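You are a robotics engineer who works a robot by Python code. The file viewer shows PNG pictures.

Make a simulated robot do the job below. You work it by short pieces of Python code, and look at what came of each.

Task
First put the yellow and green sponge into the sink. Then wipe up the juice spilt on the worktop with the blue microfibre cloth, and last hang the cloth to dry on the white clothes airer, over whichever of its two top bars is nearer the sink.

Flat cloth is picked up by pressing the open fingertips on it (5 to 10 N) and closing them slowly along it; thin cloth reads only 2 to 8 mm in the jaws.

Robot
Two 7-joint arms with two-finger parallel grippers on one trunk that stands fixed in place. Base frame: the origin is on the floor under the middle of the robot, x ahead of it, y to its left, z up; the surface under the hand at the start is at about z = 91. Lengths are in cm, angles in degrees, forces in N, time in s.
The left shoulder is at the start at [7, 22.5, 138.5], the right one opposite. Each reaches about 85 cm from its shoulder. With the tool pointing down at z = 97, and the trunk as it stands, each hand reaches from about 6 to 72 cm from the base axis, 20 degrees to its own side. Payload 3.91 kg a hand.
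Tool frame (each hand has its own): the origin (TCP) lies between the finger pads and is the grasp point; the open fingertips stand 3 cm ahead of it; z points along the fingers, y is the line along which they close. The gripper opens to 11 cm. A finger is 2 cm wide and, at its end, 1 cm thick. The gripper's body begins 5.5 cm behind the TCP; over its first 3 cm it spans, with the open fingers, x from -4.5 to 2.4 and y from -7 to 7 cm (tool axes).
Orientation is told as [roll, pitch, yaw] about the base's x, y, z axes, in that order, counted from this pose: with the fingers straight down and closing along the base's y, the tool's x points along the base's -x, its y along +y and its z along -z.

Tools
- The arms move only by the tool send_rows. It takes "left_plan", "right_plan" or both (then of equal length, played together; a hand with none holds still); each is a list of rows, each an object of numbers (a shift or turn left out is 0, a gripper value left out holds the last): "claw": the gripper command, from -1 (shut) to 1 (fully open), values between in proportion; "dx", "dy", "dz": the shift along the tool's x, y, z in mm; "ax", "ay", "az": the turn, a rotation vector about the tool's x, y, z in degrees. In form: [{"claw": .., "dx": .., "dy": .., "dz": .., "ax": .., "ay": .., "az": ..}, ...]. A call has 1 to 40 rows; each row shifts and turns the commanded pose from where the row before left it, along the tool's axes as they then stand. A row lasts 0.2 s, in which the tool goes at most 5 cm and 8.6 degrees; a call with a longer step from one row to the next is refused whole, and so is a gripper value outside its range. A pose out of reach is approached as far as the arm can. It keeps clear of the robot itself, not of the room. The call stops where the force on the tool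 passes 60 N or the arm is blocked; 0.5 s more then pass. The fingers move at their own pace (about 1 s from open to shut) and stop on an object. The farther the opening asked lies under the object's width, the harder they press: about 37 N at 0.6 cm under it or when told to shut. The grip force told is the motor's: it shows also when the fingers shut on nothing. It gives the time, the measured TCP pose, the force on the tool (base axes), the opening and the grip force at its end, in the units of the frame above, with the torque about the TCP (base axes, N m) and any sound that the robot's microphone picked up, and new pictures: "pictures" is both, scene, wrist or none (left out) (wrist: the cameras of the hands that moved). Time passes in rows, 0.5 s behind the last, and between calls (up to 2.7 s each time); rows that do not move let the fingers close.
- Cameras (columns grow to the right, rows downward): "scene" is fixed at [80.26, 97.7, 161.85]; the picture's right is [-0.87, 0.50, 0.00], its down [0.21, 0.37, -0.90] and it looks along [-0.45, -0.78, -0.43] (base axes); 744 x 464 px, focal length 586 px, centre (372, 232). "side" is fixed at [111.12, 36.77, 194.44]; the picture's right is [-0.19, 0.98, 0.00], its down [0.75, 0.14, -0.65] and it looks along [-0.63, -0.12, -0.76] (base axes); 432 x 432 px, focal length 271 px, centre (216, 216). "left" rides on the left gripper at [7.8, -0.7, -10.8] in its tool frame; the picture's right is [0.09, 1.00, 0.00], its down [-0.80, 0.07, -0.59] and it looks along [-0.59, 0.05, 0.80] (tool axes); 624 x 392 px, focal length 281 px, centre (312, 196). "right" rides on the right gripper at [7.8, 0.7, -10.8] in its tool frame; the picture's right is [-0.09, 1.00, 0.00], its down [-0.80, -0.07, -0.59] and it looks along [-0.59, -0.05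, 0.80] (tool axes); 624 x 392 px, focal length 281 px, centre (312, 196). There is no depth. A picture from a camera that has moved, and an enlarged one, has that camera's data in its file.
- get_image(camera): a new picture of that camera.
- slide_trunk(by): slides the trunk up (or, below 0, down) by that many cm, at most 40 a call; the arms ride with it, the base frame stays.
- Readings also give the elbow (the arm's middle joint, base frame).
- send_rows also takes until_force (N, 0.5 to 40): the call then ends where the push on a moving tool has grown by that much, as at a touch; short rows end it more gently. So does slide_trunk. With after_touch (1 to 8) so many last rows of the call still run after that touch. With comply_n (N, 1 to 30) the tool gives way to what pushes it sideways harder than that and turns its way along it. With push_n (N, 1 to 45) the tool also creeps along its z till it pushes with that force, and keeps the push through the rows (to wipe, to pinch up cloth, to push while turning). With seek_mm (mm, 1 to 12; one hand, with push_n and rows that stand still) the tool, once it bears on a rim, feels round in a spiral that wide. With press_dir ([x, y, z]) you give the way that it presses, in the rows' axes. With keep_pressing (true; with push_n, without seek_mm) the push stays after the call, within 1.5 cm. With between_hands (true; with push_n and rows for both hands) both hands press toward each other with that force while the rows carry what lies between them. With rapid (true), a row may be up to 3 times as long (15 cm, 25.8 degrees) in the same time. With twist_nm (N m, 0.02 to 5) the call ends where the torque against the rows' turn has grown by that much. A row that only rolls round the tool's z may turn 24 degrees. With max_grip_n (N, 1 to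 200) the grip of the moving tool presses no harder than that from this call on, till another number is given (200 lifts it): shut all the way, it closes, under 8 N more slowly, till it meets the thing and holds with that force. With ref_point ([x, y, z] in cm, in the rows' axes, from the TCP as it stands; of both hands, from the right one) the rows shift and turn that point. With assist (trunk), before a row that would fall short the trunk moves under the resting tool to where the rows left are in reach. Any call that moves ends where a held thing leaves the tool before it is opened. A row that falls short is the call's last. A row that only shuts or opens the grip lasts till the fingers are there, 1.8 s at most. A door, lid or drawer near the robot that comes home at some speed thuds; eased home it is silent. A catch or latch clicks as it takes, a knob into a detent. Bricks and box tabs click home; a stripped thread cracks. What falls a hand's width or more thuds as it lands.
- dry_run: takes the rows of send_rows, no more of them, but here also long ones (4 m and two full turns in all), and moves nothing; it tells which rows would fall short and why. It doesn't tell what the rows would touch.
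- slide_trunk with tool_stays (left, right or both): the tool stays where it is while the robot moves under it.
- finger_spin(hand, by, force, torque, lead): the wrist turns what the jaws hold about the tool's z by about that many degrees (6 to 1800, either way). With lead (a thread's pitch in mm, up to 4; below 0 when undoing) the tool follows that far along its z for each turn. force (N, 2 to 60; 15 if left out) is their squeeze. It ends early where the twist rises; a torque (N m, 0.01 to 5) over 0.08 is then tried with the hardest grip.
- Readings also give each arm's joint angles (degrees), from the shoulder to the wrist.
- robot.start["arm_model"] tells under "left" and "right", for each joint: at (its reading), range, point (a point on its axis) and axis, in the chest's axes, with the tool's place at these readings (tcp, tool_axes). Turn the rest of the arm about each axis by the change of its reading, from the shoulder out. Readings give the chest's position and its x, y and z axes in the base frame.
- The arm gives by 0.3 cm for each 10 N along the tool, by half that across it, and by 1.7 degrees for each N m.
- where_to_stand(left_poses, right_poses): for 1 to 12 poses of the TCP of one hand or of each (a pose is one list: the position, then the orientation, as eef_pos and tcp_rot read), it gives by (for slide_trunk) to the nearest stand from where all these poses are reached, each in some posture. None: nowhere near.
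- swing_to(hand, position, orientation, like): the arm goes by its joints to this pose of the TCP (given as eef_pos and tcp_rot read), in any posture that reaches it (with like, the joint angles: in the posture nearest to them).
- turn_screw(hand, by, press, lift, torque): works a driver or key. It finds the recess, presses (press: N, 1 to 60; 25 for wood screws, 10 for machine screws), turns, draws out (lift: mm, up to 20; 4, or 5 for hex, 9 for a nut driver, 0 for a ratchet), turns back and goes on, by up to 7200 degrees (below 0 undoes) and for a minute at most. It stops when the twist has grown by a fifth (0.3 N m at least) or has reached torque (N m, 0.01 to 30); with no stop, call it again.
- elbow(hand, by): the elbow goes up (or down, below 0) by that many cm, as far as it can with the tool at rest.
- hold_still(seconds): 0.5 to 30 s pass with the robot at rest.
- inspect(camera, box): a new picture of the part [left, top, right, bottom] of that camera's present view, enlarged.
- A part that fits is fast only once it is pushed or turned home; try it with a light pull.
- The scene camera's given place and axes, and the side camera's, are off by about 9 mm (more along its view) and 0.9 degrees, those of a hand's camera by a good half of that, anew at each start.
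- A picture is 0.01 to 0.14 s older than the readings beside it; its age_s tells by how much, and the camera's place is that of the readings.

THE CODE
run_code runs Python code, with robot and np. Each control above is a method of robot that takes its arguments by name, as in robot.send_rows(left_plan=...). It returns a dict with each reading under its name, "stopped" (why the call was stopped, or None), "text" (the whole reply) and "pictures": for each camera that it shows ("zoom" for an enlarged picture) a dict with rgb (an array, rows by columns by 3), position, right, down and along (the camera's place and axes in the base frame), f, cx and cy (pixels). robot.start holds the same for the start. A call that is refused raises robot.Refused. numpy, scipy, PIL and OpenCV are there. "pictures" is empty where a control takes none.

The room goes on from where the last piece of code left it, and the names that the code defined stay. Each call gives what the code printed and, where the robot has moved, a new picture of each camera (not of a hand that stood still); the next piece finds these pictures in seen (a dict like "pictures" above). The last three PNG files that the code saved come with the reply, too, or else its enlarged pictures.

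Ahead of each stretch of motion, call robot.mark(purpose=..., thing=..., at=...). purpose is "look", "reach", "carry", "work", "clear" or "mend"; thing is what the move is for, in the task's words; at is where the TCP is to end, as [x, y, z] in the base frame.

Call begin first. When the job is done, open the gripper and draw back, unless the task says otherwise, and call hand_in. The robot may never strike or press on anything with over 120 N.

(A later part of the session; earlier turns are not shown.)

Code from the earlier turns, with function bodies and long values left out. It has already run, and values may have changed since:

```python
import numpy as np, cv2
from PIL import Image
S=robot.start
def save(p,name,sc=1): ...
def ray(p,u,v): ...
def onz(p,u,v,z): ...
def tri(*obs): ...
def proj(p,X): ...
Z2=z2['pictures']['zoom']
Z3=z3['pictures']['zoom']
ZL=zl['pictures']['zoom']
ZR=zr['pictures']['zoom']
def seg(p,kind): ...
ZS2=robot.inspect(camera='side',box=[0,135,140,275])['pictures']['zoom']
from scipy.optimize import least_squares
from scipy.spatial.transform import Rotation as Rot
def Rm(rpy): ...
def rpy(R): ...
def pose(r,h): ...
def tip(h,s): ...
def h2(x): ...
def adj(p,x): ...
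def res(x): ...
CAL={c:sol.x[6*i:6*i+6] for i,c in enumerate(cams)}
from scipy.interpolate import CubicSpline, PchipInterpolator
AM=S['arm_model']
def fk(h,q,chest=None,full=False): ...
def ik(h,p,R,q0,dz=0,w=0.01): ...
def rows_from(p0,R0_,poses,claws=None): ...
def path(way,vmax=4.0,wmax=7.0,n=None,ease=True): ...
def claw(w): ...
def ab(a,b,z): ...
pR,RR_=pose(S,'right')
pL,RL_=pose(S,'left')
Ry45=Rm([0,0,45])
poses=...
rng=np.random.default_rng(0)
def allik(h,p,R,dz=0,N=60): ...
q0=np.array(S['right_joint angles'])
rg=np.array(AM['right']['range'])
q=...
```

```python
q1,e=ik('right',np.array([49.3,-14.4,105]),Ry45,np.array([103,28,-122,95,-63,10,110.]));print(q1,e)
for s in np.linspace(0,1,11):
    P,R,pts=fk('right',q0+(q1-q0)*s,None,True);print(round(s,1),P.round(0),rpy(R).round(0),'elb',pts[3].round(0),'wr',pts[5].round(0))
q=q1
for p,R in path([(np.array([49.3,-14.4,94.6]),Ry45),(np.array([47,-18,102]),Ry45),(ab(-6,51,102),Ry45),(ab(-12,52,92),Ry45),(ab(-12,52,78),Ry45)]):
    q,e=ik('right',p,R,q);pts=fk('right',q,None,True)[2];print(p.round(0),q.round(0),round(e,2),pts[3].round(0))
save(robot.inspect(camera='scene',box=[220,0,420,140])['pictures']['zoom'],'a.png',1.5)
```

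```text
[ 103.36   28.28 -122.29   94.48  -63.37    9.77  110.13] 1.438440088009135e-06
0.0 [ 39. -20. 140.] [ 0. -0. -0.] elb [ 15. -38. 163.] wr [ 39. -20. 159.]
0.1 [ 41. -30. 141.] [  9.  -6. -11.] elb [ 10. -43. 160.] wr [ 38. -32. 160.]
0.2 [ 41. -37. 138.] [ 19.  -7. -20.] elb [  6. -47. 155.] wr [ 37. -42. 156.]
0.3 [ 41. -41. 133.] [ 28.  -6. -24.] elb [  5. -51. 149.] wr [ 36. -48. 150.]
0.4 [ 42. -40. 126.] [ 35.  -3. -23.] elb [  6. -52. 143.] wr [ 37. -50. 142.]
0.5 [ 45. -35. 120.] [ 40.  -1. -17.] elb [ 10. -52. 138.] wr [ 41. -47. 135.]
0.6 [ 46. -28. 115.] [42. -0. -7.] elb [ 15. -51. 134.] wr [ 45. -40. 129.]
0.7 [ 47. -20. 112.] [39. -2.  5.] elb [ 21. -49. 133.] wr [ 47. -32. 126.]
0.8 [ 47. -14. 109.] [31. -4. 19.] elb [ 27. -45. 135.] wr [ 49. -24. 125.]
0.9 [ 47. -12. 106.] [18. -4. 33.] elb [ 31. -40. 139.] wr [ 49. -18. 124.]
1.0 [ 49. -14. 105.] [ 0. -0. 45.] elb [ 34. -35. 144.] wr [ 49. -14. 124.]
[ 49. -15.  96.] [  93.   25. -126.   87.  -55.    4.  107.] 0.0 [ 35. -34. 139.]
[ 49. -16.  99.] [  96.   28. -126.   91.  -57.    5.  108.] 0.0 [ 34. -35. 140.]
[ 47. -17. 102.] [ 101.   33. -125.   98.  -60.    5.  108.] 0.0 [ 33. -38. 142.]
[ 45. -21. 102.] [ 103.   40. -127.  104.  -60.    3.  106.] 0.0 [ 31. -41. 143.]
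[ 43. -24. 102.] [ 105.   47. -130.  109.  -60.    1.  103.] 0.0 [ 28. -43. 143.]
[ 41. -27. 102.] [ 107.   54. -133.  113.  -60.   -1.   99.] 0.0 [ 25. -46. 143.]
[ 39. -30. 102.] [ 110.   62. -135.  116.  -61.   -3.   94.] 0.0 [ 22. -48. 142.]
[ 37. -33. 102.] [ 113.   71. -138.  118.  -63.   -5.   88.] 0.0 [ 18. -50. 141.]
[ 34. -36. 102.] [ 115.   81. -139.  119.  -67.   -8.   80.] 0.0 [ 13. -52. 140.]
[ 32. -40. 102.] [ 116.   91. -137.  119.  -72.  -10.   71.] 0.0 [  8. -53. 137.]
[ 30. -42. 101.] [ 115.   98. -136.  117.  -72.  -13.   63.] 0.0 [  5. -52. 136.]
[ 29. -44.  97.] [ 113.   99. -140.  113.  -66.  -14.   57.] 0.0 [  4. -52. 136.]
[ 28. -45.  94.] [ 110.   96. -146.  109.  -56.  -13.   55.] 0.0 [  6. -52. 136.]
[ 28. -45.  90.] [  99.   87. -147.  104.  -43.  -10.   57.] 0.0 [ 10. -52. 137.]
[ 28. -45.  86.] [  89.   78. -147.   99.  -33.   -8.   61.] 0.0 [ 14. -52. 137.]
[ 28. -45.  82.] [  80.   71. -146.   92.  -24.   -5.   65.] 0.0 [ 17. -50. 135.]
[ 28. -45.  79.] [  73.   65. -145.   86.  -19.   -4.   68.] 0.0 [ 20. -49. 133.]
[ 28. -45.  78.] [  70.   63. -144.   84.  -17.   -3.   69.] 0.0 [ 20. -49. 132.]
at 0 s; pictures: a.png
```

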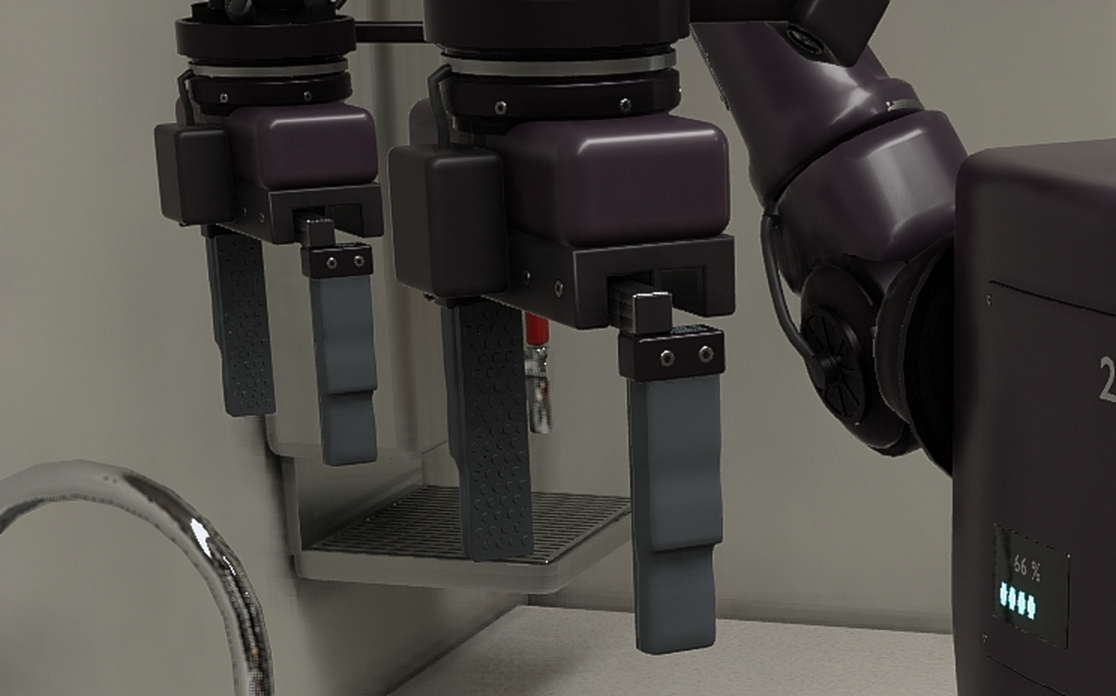

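```python
robot.mark(purpose='reach',thing='yellow and green sponge',at=[49.3,-14.4,94.6])
r=robot.swing_to(hand='right',position=[49.3,-14.4,105],orientation=[0,0,45],like=[float(x) for x in q1])
print(r['text'])
```

```text
time: 6.2
left_eef_pos: [46.09, 22.32, 143.67]
left_tcp_rot: [-0.1, 0.1, 0.0]
left_ft_force: [0.6, -0.2, 0.5]
left_moment: [0.02, 0.01, 0.0]
left_grip_width: 11.01
left_gripper_force: 0.0
left_joint angles: [163.5, 19.8, -145.2, 89.7, -84.1, 64.4, 127.6]
left_elbow: [16.72, 31.44, 165.55]
right_eef_pos: [49.33, -14.28, 105.11]
right_tcp_rot: [0.0, 0.2, 45.0]
right_ft_force: [-1.0, -0.1, -0.8]
right_moment: [0.02, -0.02, -0.01]
right_grip_width: 10.99
right_gripper_force: 0.2
right_joint angles: [101.2, 29.9, -118.7, 95.2, -66.3, 7.5, 109.5]
right_elbow: [33.63, -35.9, 142.76]
trunk travel left (down, up): [-88.0, 6.0]
chest position: [0.57, 0.03, 138.45]
chest axes: [[1.0, 0.0, -0.0041], [0.0, 1.0, 0.0], [0.0041, 0.0, 1.0]]
at 6 s; pictures: scene, right, side
```

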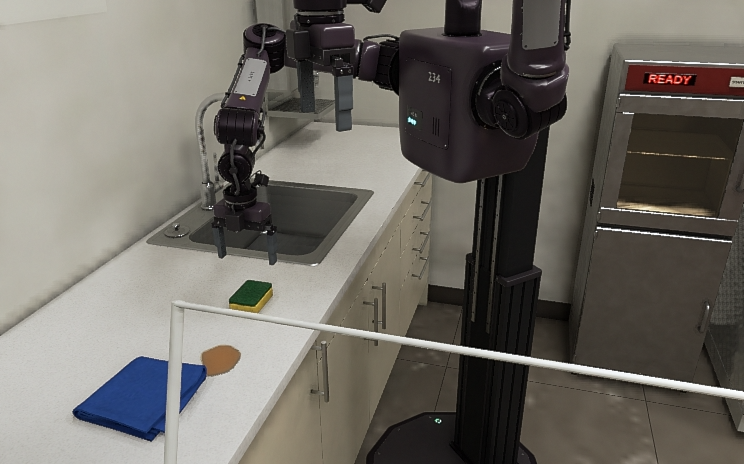

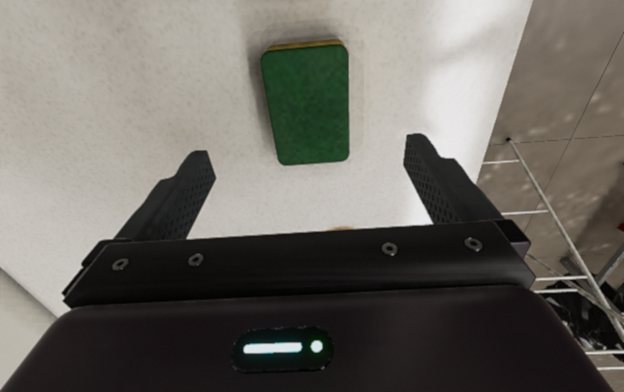

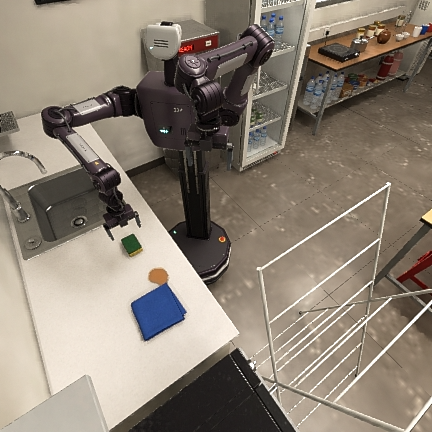

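```python
def outline(Z,kind,z):
    m,c=seg(Z,kind);ct=max(cv2.findContours(m,cv2.RETR_EXTERNAL,cv2.CHAIN_APPROX_NONE)[0],key=len)[:,0]
    return np.array([onz(Z,a,b,z)[:2] for a,b in ct],np.float32)
for z in (93.5,94,94.5):
    print(z,cv2.minAreaRect(outline(seen['right'],'green',z)),cv2.minAreaRect(outline(adj(ZR,CAL['right']),'green',z)))
pR,RR_=pose(r,'right')
G=np.array([49.3,-14.4,94.6])
way=[(G,Ry45),(G+[-0.3,-0.5,5],Ry45),(G+[-4,-6,8],Ry45),(ab(-4,50.5,102.5),Ry45),(ab(-11.5,52,97),Ry45),(ab(-12,52,88),Ry45),(ab(-12,52,81),Ry45)]
ps=path([(pR,RR_),(G,Ry45)])+path(way)+[(ab(-12,52,77),Ry45)]
print(len(ps),robot.dry_run(right_plan=rows_from(pR,RR_,ps))['text'])
```

```text
93.5 ((49.61989212036133, -14.521444320678711), (9.257688522338867, 6.2594428062438965), 44.918479919433594) ((49.62882995605469, -14.328633308410645), (9.314912796020508, 6.307713985443115), 44.837440490722656)
94 ((49.47880172729492, -14.631328582763672), (9.050027847290039, 6.119030952453613), 44.91852951049805) ((49.47416305541992, -14.37198257446289), (9.23408031463623, 6.252975940704346), 44.83743667602539)
94.5 ((49.337703704833984, -14.741207122802734), (8.84235954284668, 5.978623867034912), 44.91850662231445) ((49.31949234008789, -14.415327072143555), (9.15324592590332, 6.198239326477051), 44.83743667602539)
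24 every row is in reach
at 6 s; pictures: scene, side
```

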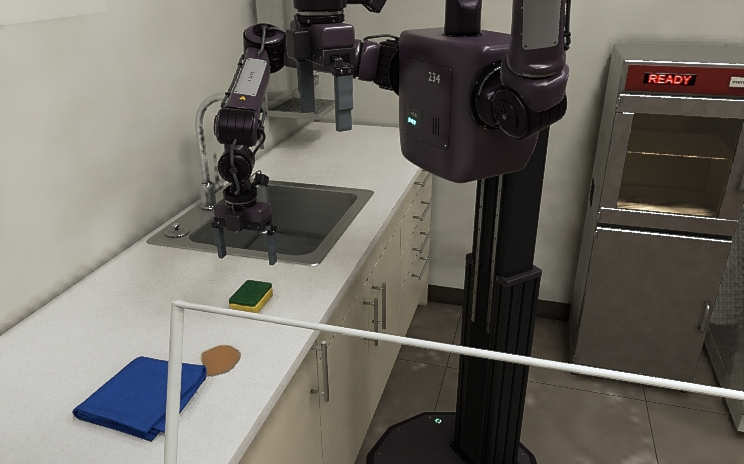

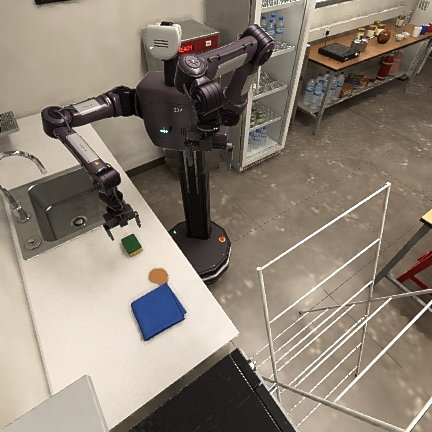

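```python
def brief(r,h):
    print('t',r['time'],'stopped',r['stopped'],'pos',r[h+'_eef_pos'],'rot',r[h+'_tcp_rot'],'F',r[h+'_ft_force'],'M',r[h+'_moment'],'w',r[h+'_grip_width'],'gf',r[h+'_gripper_force'],'q',r[h+'_joint angles'],'elb',r[h+'_elbow'])
G=np.array([49.5,-14.5,94.8])
robot.mark(purpose='reach',thing='yellow and green sponge',at=list(G))
ps=path([(pR,RR_),(G,Ry45)],vmax=3)
rows=rows_from(pR,RR_,ps,[claw(8.6)]*len(ps))+[{'claw':claw(4.5)}]
r=robot.send_rows(right_plan=rows,max_grip_n=10)
brief(r,'right')
```

```text
t 11.3 stopped None pos [49.55, -14.49, 94.72] rot [0.2, 0.0, 45.2] F [-0.3, -0.2, 2.0] M [0.03, -0.02, 0.01] w 4.84 gf 6.2 q [89.5, 25.4, -123.2, 85.0, -56.5, 2.2, 105.4] elb [34.8, -34.03, 137.17]
at 11 s; pictures: scene, right, side
```

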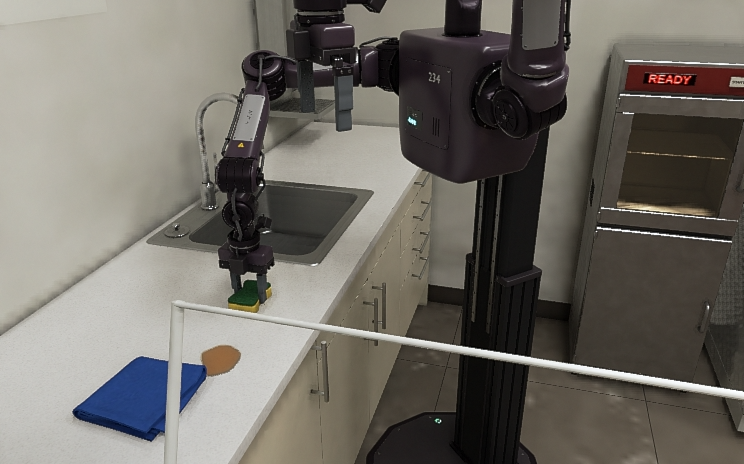

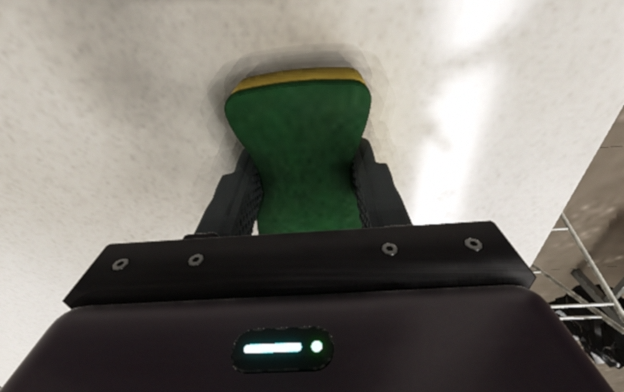

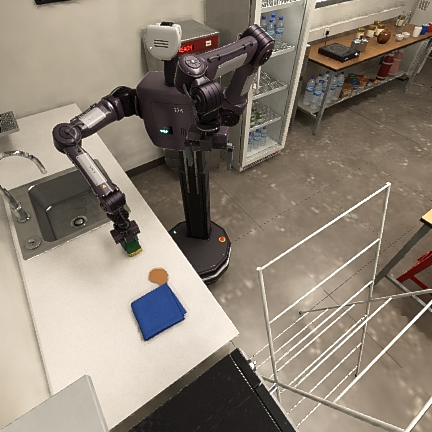

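```python
pR,RR_=pose(r,'right')
robot.mark(purpose='carry',thing='yellow and green sponge',at=list(ab(-12,52,78.3)))
way=[(pR,RR_),(pR+[-0.3,-0.5,4.5],Ry45),(pR+[-4,-6,7],Ry45),(ab(-4,50.5,101.5),Ry45),(ab(-11.5,52,96),Ry45),(ab(-12,52,88),Ry45),(ab(-12,52,82),Ry45)]
ps=path(way,vmax=3.5)
r=robot.send_rows(right_plan=rows_from(pR,RR_,ps))
brief(r,'right')
```

```text
t 16.0 stopped None pos [28.06, -45.55, 81.92] rot [-0.2, 0.0, 44.9] F [1.0, 0.8, -0.3] M [0.02, 0.01, -0.01] w 4.62 gf 6.1 q [64.2, 75.6, -125.4, 92.0, -29.5, -8.2, 59.1] elb [14.52, -51.16, 133.2]
at 16 s; pictures: scene, right, side
```

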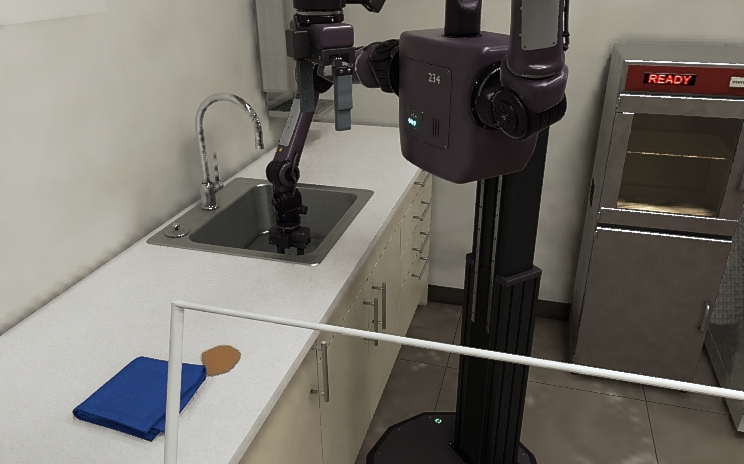

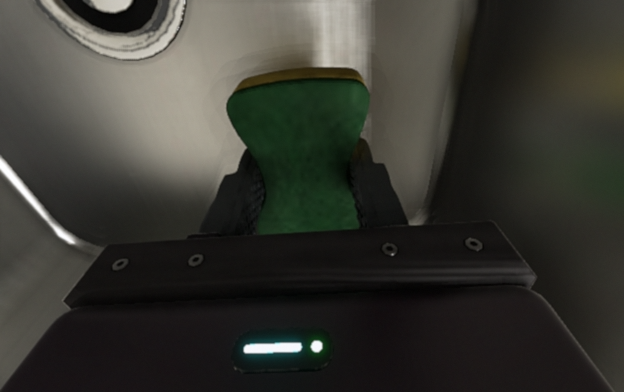

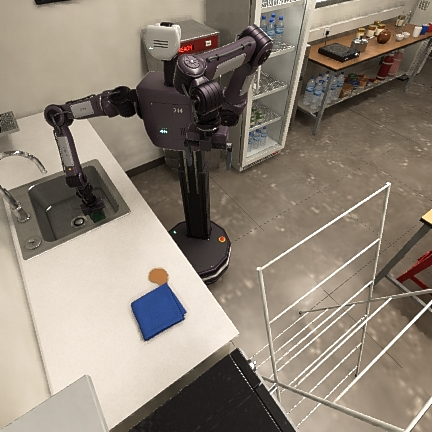

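```python
print(tri((seen['right'],108,-15),(adj(ZS2,CAL['side']),*h2((489,537)))))
r=robot.send_rows(right_plan=[{'dz':5}]*13,until_force=3)
brief(r,'right')
```

```text
(array([ 28.67, -58.68,  74.92]), [0.0, 0.0])
t 18.6 stopped stopped in row 10 (right hand): the force on the tool changed by as much as was asked; the commanded pose now lies on the row's line, as far along as the tool got pos [28.08, -45.5, 77.71] rot [-0.2, 0.0, 44.9] F [-0.1, 0.7, 2.4] M [0.0, -0.01, 0.0] w 4.63 gf 6.2 q [53.7, 68.9, -119.9, 83.2, -25.1, -6.4, 59.4] elb [16.45, -50.12, 130.21]
at 19 s; pictures: scene, right, side
```

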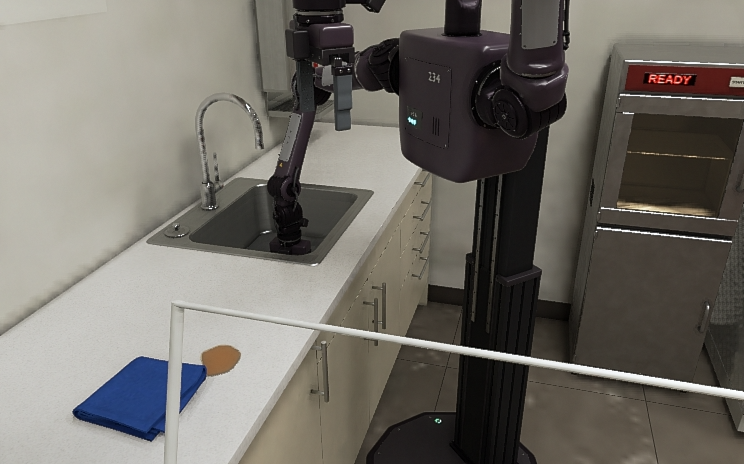

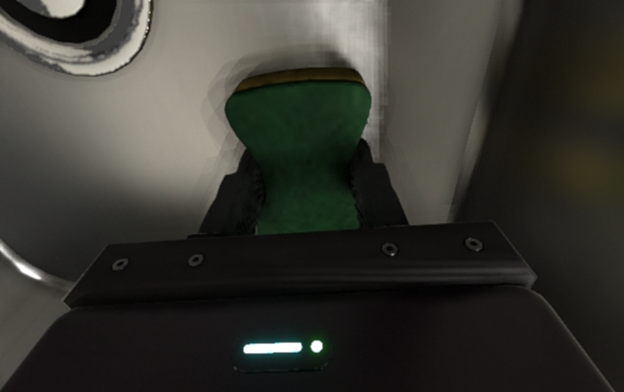

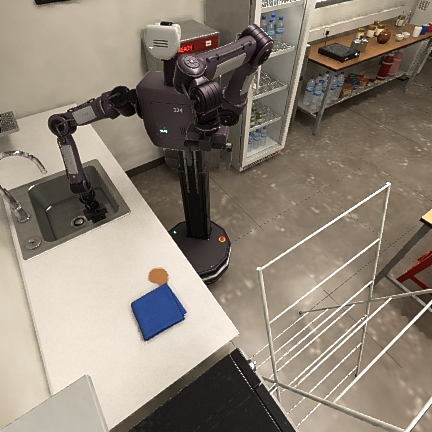

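```python
pR,RR_=pose(r,'right')
END=np.array([34,-34,121.])
way=[(pR,RR_),(pR+[0,0,10],Ry45),(pR+[0.5,1.5,22],Ry45),(END,Ry45)]
ps=path(way,vmax=4)
rows=rows_from(pR,RR_,ps)
d=robot.dry_run(right_plan=rows)['text'];print(d)
if 'every row' in d:
    robot.mark(purpose='clear',thing='yellow and green sponge',at=list(END))
    for i in range(4,len(rows)): rows[i]['claw']=1
    r=robot.send_rows(right_plan=[{'claw':claw(8.6)}]+rows)
    brief(r,'right')
```

```text
every row is in reach
t 23.5 stopped None pos [33.88, -34.03, 121.13] rot [0.1, -0.3, 44.9] F [1.0, -0.3, 0.5] M [-0.02, -0.01, -0.06] w 10.99 gf 0.0 q [0.7, 119.5, 6.1, 132.7, -73.0, 25.6, 93.2] elb [8.77, -48.21, 153.62]
at 24 s; pictures: scene, right, side
```

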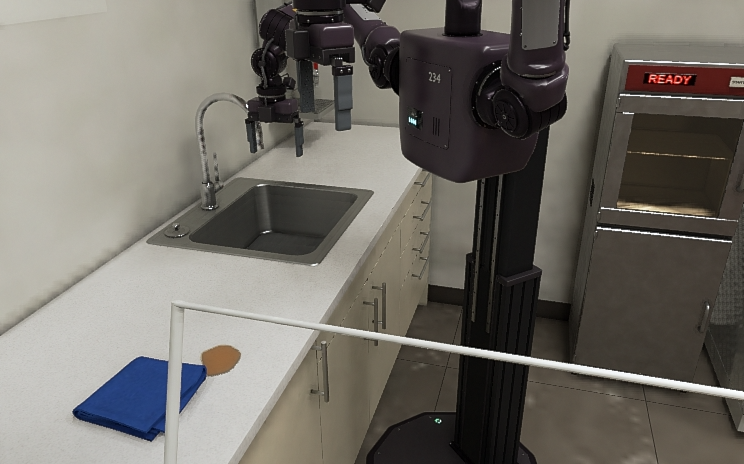

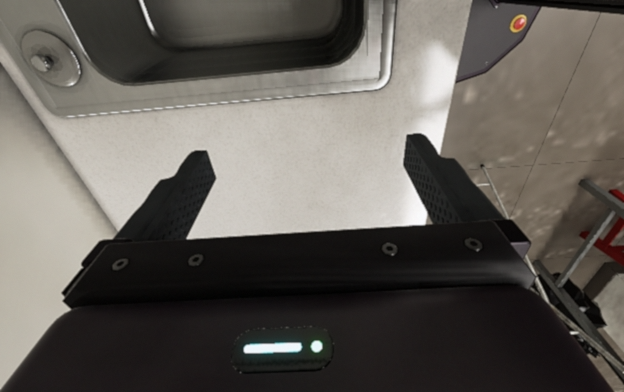

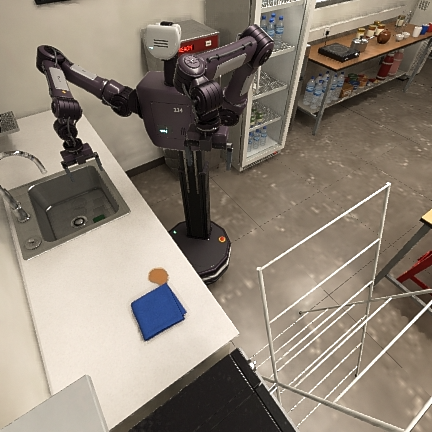

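```python
ZC1=robot.inspect(camera='scene',box=[65,340,245,450])['pictures']['zoom'];save(ZC1,'a.png',1.6)
ZC2=robot.inspect(camera='side',box=[120,262,200,342])['pictures']['zoom'];save(ZC2,'b.png',2)
ZC3=robot.inspect(camera='side',box=[60,180,132,252])['pictures']['zoom'];save(ZC3,'c.png',1)
pL,RL_=pose(r,'left')
for dz in (0,12,18):
  o=np.array([0,0,dz])
  for p,t in [([70.5,7,95],-12),([70.5,7,95],-15),([70.5,7,95],-20),([70.5,7,95],-25)]:
    R=Rm([0,t,-5]);p=np.array(p,float)
    poses=[(p+[-2,0,10],R),(p,R),(p+[0,0,-1.5],R)]
    q,e=ik('left',p,R,np.array(r['left_joint angles']),-dz)
    print(dz,p,t,robot.dry_run(left_plan=rows_from(pL,RL_,[(p+o,R) for p,R in poses]))['text'][:90],q.round(0),round(e,2))
```

```text
0 [70.5  7.  95. ] -12 left hand would fall short: row 2, 3 (row 2: joint 3 at its end (1 is at the shoulder); sh [  75.  -13. -147.   12.  -40.   34.  142.] 1.38
0 [70.5  7.  95. ] -15 left hand would fall short: row 2, 3 (row 2: joint 3 at its end (1 is at the shoulder); sh [  74.  -13. -147.   11.  -39.   33.  143.] 0.75
0 [70.5  7.  95. ] -20 every row is in reach [  79.  -10. -147.   23.  -35.   25.  148.] 0.0
0 [70.5  7.  95. ] -25 every row is in reach [  82.   -5. -143.   35.  -33.   13.  149.] 0.0
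12 [70.5  7.  95. ] -12 every row is in reach [  94.  -10. -147.   30.  -46.   41.  146.] 0.0
12 [70.5  7.  95. ] -15 every row is in reach [  97.   -7. -144.   38.  -44.   33.  148.] 0.0
12 [70.5  7.  95. ] -20 every row is in reach [  99.   -2. -139.   47.  -42.   23.  149.] 0.0
12 [70.5  7.  95. ] -25 every row is in reach [ 101.    1. -138.   54.  -40.   14.  152.] 0.0
18 [70.5  7.  95. ] -12 every row is in reach [ 103.   -8. -146.   36.  -48.   43.  147.] 0.0
18 [70.5  7.  95. ] -15 every row is in reach [ 105.   -5. -142.   42.  -48.   36.  147.] 0.0
18 [70.5  7.  95. ] -20 every row is in reach [ 107.   -1. -138.   51.  -46.   26.  149.] 0.0
18 [70.5  7.  95. ] -25 every row is in reach [ 108.    2. -137.   58.  -43.   17.  152.] 0.0
at 24 s; pictures: scene, side, a.png, b.png, c.png
```

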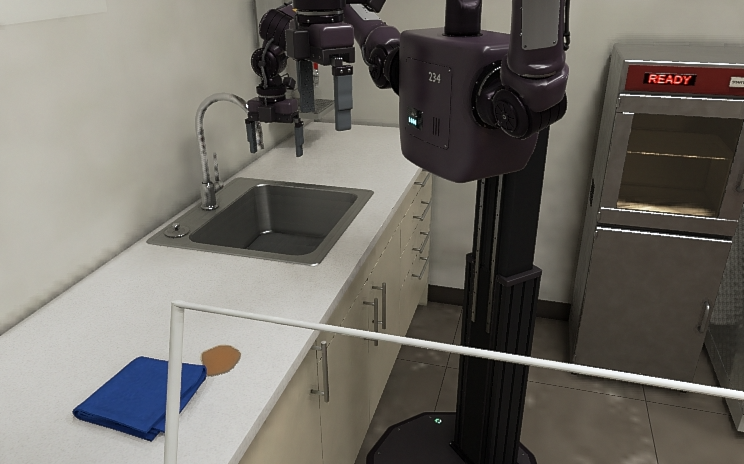

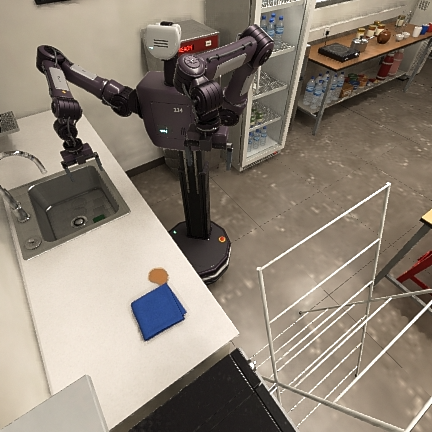

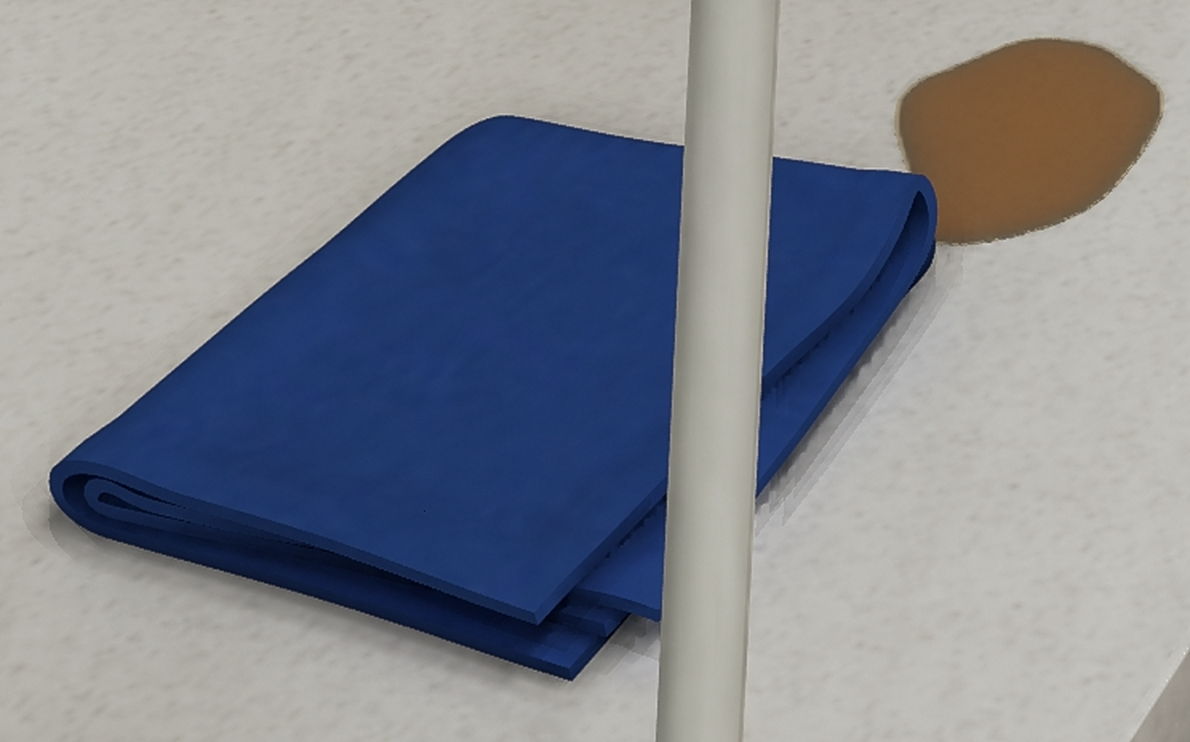

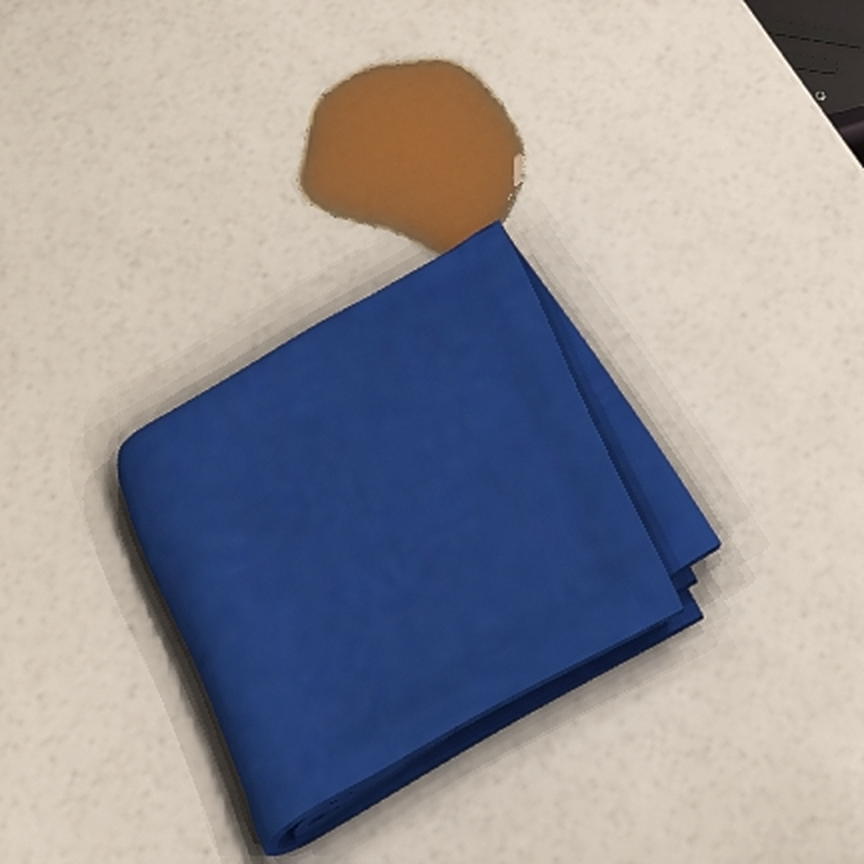

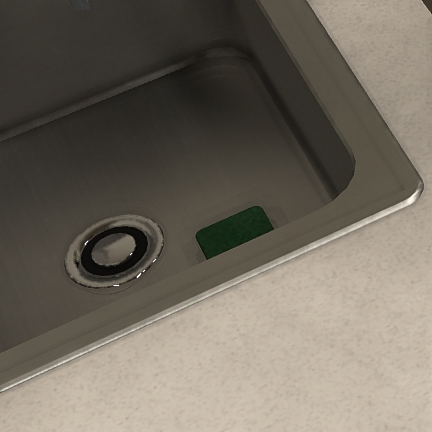

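```python
RG=Rm([0,-15,-3])
GC=np.array([71.3,7.0,95.4])
robot.mark(purpose='reach',thing='blue microfibre cloth',at=list(GC))
r=robot.slide_trunk(by=-18);brief(r,'left');brief(r,'right')
pL,RL_=pose(r,'left')
H=GC+[-0.6,0,6.5]
ps=path([(pL,RL_),(np.array([63,11,113.]),Rm([0,-11,-2])),(H,RG)],vmax=4)
rows=rows_from(pL,RL_,ps,[claw(7.0)]*len(ps))
d=robot.dry_run(left_plan=rows)['text'];print(d)
if 'every row' in d:
    r=robot.send_rows(left_plan=rows);brief(r,'left')
```

```text
t 26.3 stopped None pos [45.92, 22.24, 125.61] rot [0.0, 0.1, 0.1] F [-0.7, 1.2, -1.1] M [0.03, 0.0, -0.01] w 11.01 gf 0.0 q [163.1, 19.5, -145.3, 89.1, -84.3, 64.5, 127.3] elb [16.85, 31.42, 147.51]
t 26.3 stopped None pos [33.75, -33.92, 103.1] rot [0.1, -0.3, 44.9] F [-0.1, 0.4, -1.1] M [-0.05, 0.0, -0.04] w 10.99 gf 0.0 q [0.9, 119.4, 5.8, 132.9, -73.0, 25.4, 93.2] elb [8.82, -48.39, 135.57]
every row is in reach
t 29.7 stopped None pos [70.69, 7.15, 101.8] rot [-0.1, -14.8, -3.1] F [0.2, 1.3, 0.6] M [0.0, -0.01, -0.03] w 7.01 gf 0.1 q [107.2, -4.8, -129.2, 35.7, -65.5, 33.0, 134.1] elb [35.74, 18.55, 127.95]
at 30 s; pictures: scene, right, left, side
```

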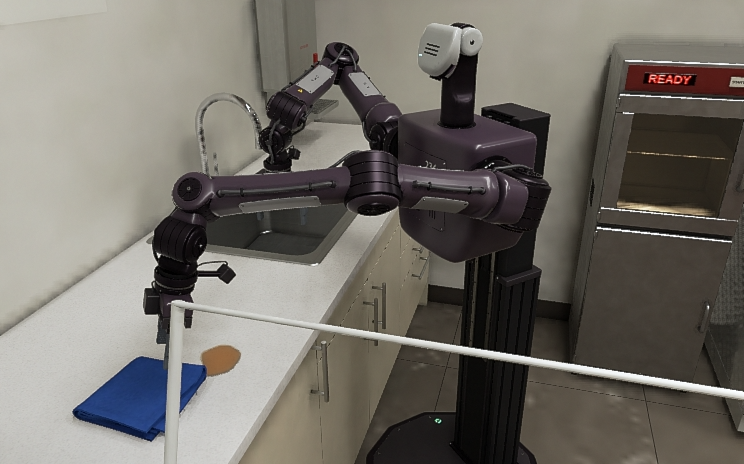

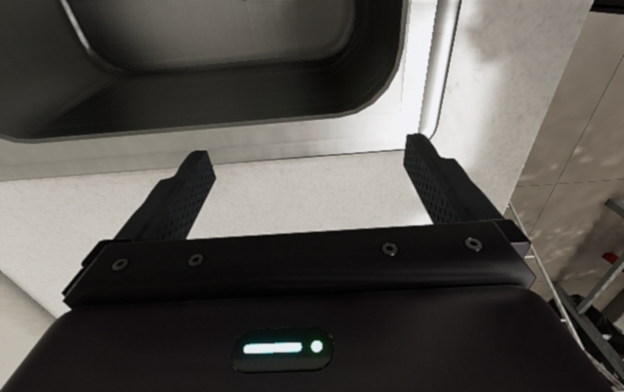

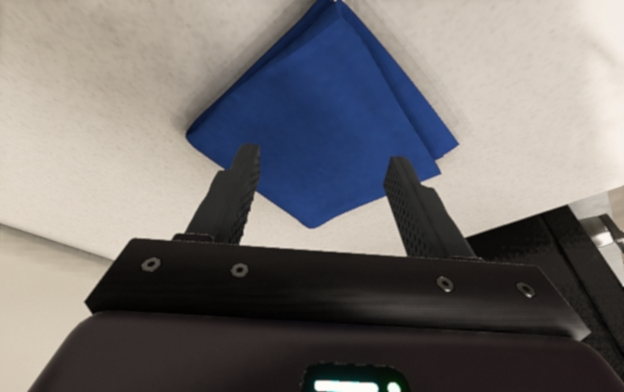

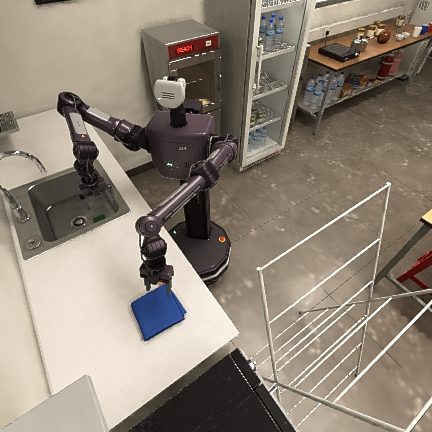

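```python
W=seen['left']
for nm,(u,v) in dict(A=(338,0),B=(187,135),C=(311,227),D=(440,173),D2=(458,145)).items(): print(nm,onz(W,u,v,92.8))
print(tri((W,311,227),(adj(ZL,CAL['left']),393,361),(adj(Z2,CAL['scene']),141,343)))
print(tri((W,440,173),(adj(Z3,CAL['side']),304,334),(adj(Z2,CAL['scene']),308,391)))
im=cv2.resize(np.asarray(W['rgb']).astype(np.uint8),None,fx=2,fy=2,interpolation=cv2.INTER_CUBIC)
for s in (-1,1):
    q=[proj(W,GC+RG@np.array([x,s*y,3]))*2 for x,y in ((1,3.5),(1,4.5),(-1,4.5),(-1,3.5))]
    cv2.polylines(im,[np.array(q,np.int32)],True,(255,255,0),1)
    pL,RL_=pose(r,'left')
    q=[proj(W,pL+RL_@np.array([x,s*y,3]))*2 for x,y in ((1,3.5),(1,4.5),(-1,4.5),(-1,3.5))]
    cv2.polylines(im,[np.array(q,np.int32)],True,(255,0,0),1)
Image.fromarray(im).save('a.png')
```

```text
A [65.39  8.   92.8 ]
B [74.99 -3.05 92.8 ]
C [87.91  7.18 92.8 ]
D [78.22 18.44 92.8 ]
D2 [74.95 18.63 92.8 ]
(array([87.08,  6.78, 93.3 ]), [0.39, 0.43, 0.16])
(array([77.48, 17.91, 93.45]), [0.09, 0.13, 0.11])
at 30 s; pictures: a.png
```

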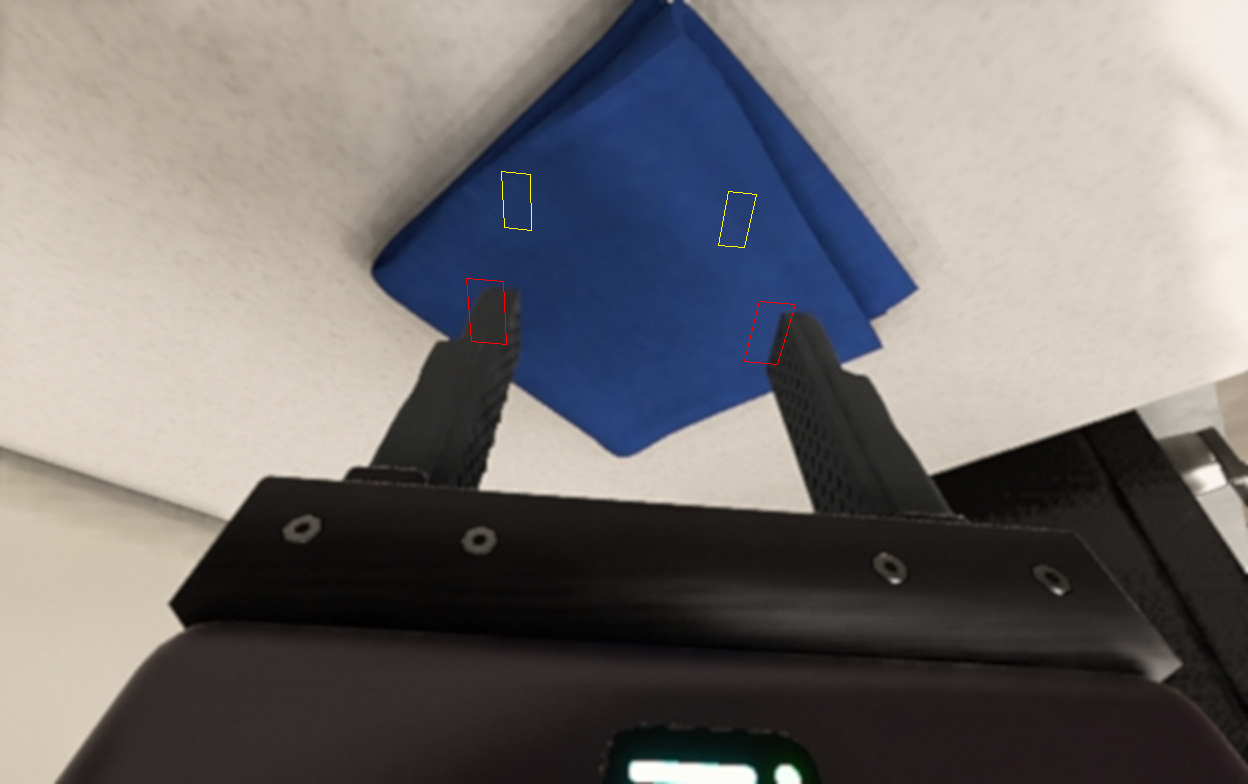

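```python
GC=np.array([71.3,6.8,95.4])
pL,RL_=pose(r,'left')
robot.mark(purpose='reach',thing='blue microfibre cloth',at=list(GC))
ps=[(pL+(GC+[0,0,2.2]-pL)*s,RG) for s in (0.33,0.66,1)]+[(GC+[0,0,2.2-0.3*i],RG) for i in range(1,13)]
r=robot.send_rows(left_plan=rows_from(pL,RL_,ps),until_force=5);brief(r,'left')
```

```text
t 34.0 stopped stopped in row 13 (left hand): the force on the tool changed by as much as was asked; the commanded pose now lies on the row's line, as far along as the tool got pos [71.35, 6.97, 95.5] rot [-0.2, -15.2, -3.0] F [0.0, -0.4, 2.8] M [0.02, -0.01, 0.0] w 7.01 gf 0.1 q [99.6, -5.7, -128.9, 32.3, -61.1, 28.5, 134.6] elb [36.42, 18.03, 123.95]
at 34 s; pictures: scene, left, side
```

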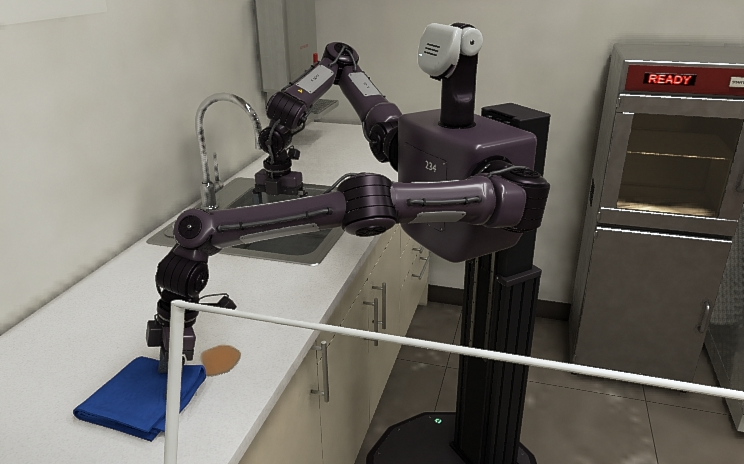

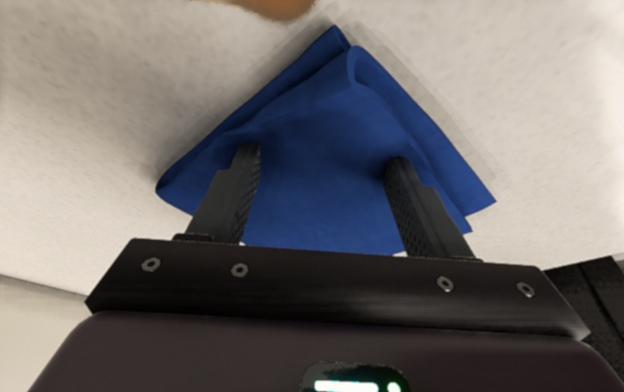

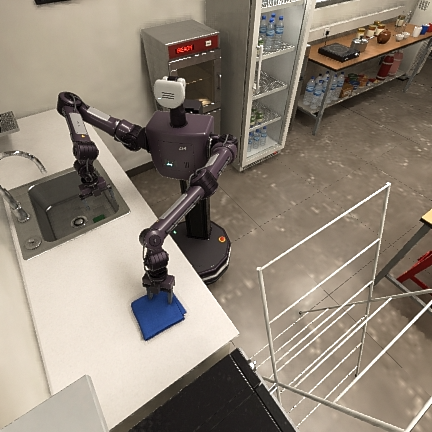

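```python
pL,RL_=pose(r,'left')
dn=[float(x) for x in RL_.T@np.array([0,0,-1.])]
robot.mark(purpose='work',thing='blue microfibre cloth',at=[71.3,6.9,95.2])
rows=[{}]*3+[{'claw':claw(w)} for w in (6.2,5.4,4.6,3.8,3.0,2.2,1.2,0)]+[{'claw':-1}]*2
rows=[dict(x,dz=0) if not x else x for x in rows]
r=robot.send_rows(left_plan=rows,push_n=8,press_dir=dn);print(r['text'])
```

```text
time: 39.2
left_eef_pos: [71.3, 6.87, 95.19]
left_tcp_rot: [0.3, -15.3, -3.0]
left_ft_force: [0.1, 0.9, 8.4]
left_mean force: [-0.05, -0.11, 7.34]
left_moment: [0.01, 0.03, 0.0]
left_grip_width: 1.48
left_gripper_force: 33.6
left_joint angles: [98.6, -6.9, -129.7, 29.9, -61.4, 29.2, 133.9]
left_elbow: [36.59, 17.26, 123.83]
right_eef_pos: [33.89, -34.03, 102.98]
right_tcp_rot: [0.1, -0.3, 44.9]
right_ft_force: [0.2, -0.5, 0.7]
right_mean force: [0.03, 0.06, -0.05]
right_moment: [-0.01, 0.0, -0.04]
right_grip_width: 10.99
right_gripper_force: 0.0
right_joint angles: [0.8, 119.5, 6.1, 132.9, -73.0, 25.5, 93.4]
right_elbow: [8.93, -48.41, 135.52]
left joints allow a turn about the tool's z of: [320.0, -50.0]
trunk travel left (down, up): [-70.0, 24.0]
chest position: [0.23, -0.22, 120.45]
chest axes: [[1.0, 0.0, -0.0028], [0.0, 1.0, 0.002], [0.0028, -0.002, 1.0]]
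at 39 s; pictures: scene, left, side
```

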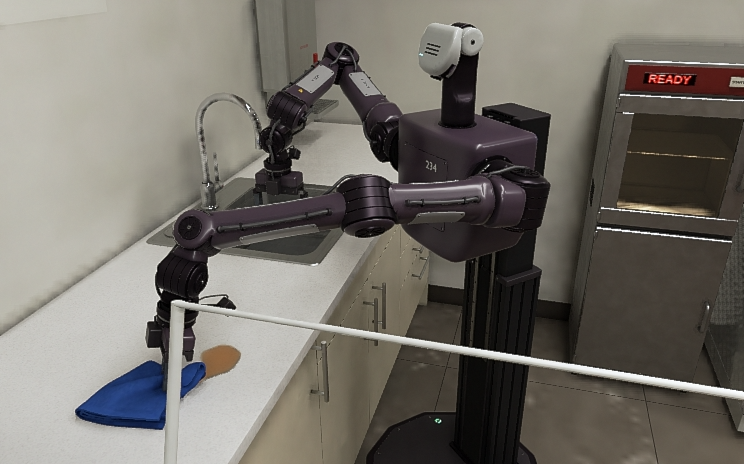

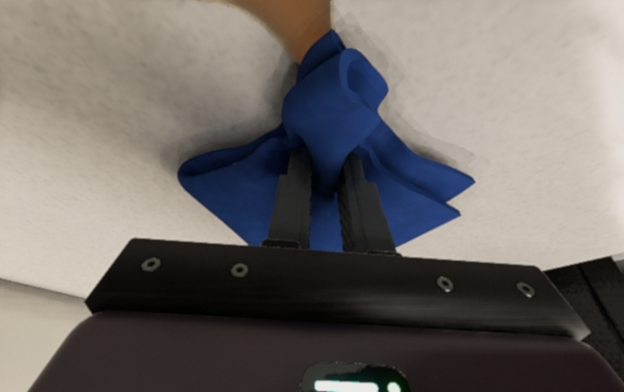

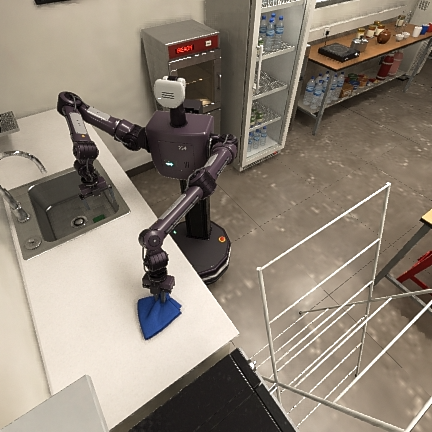

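```python
ZC1=robot.inspect(camera='scene',box=[65,330,255,450])['pictures']['zoom'];save(ZC1,'a.png',1.6)
ZC2=robot.inspect(camera='side',box=[120,262,200,342])['pictures']['zoom'];save(ZC2,'b.png',2)
ZC3=robot.inspect(camera='left',box=[160,0,490,230])['pictures']['zoom'];save(ZC3,'c.png',2)
```

```text
at 39 s; pictures: a.png, b.png, c.png
```

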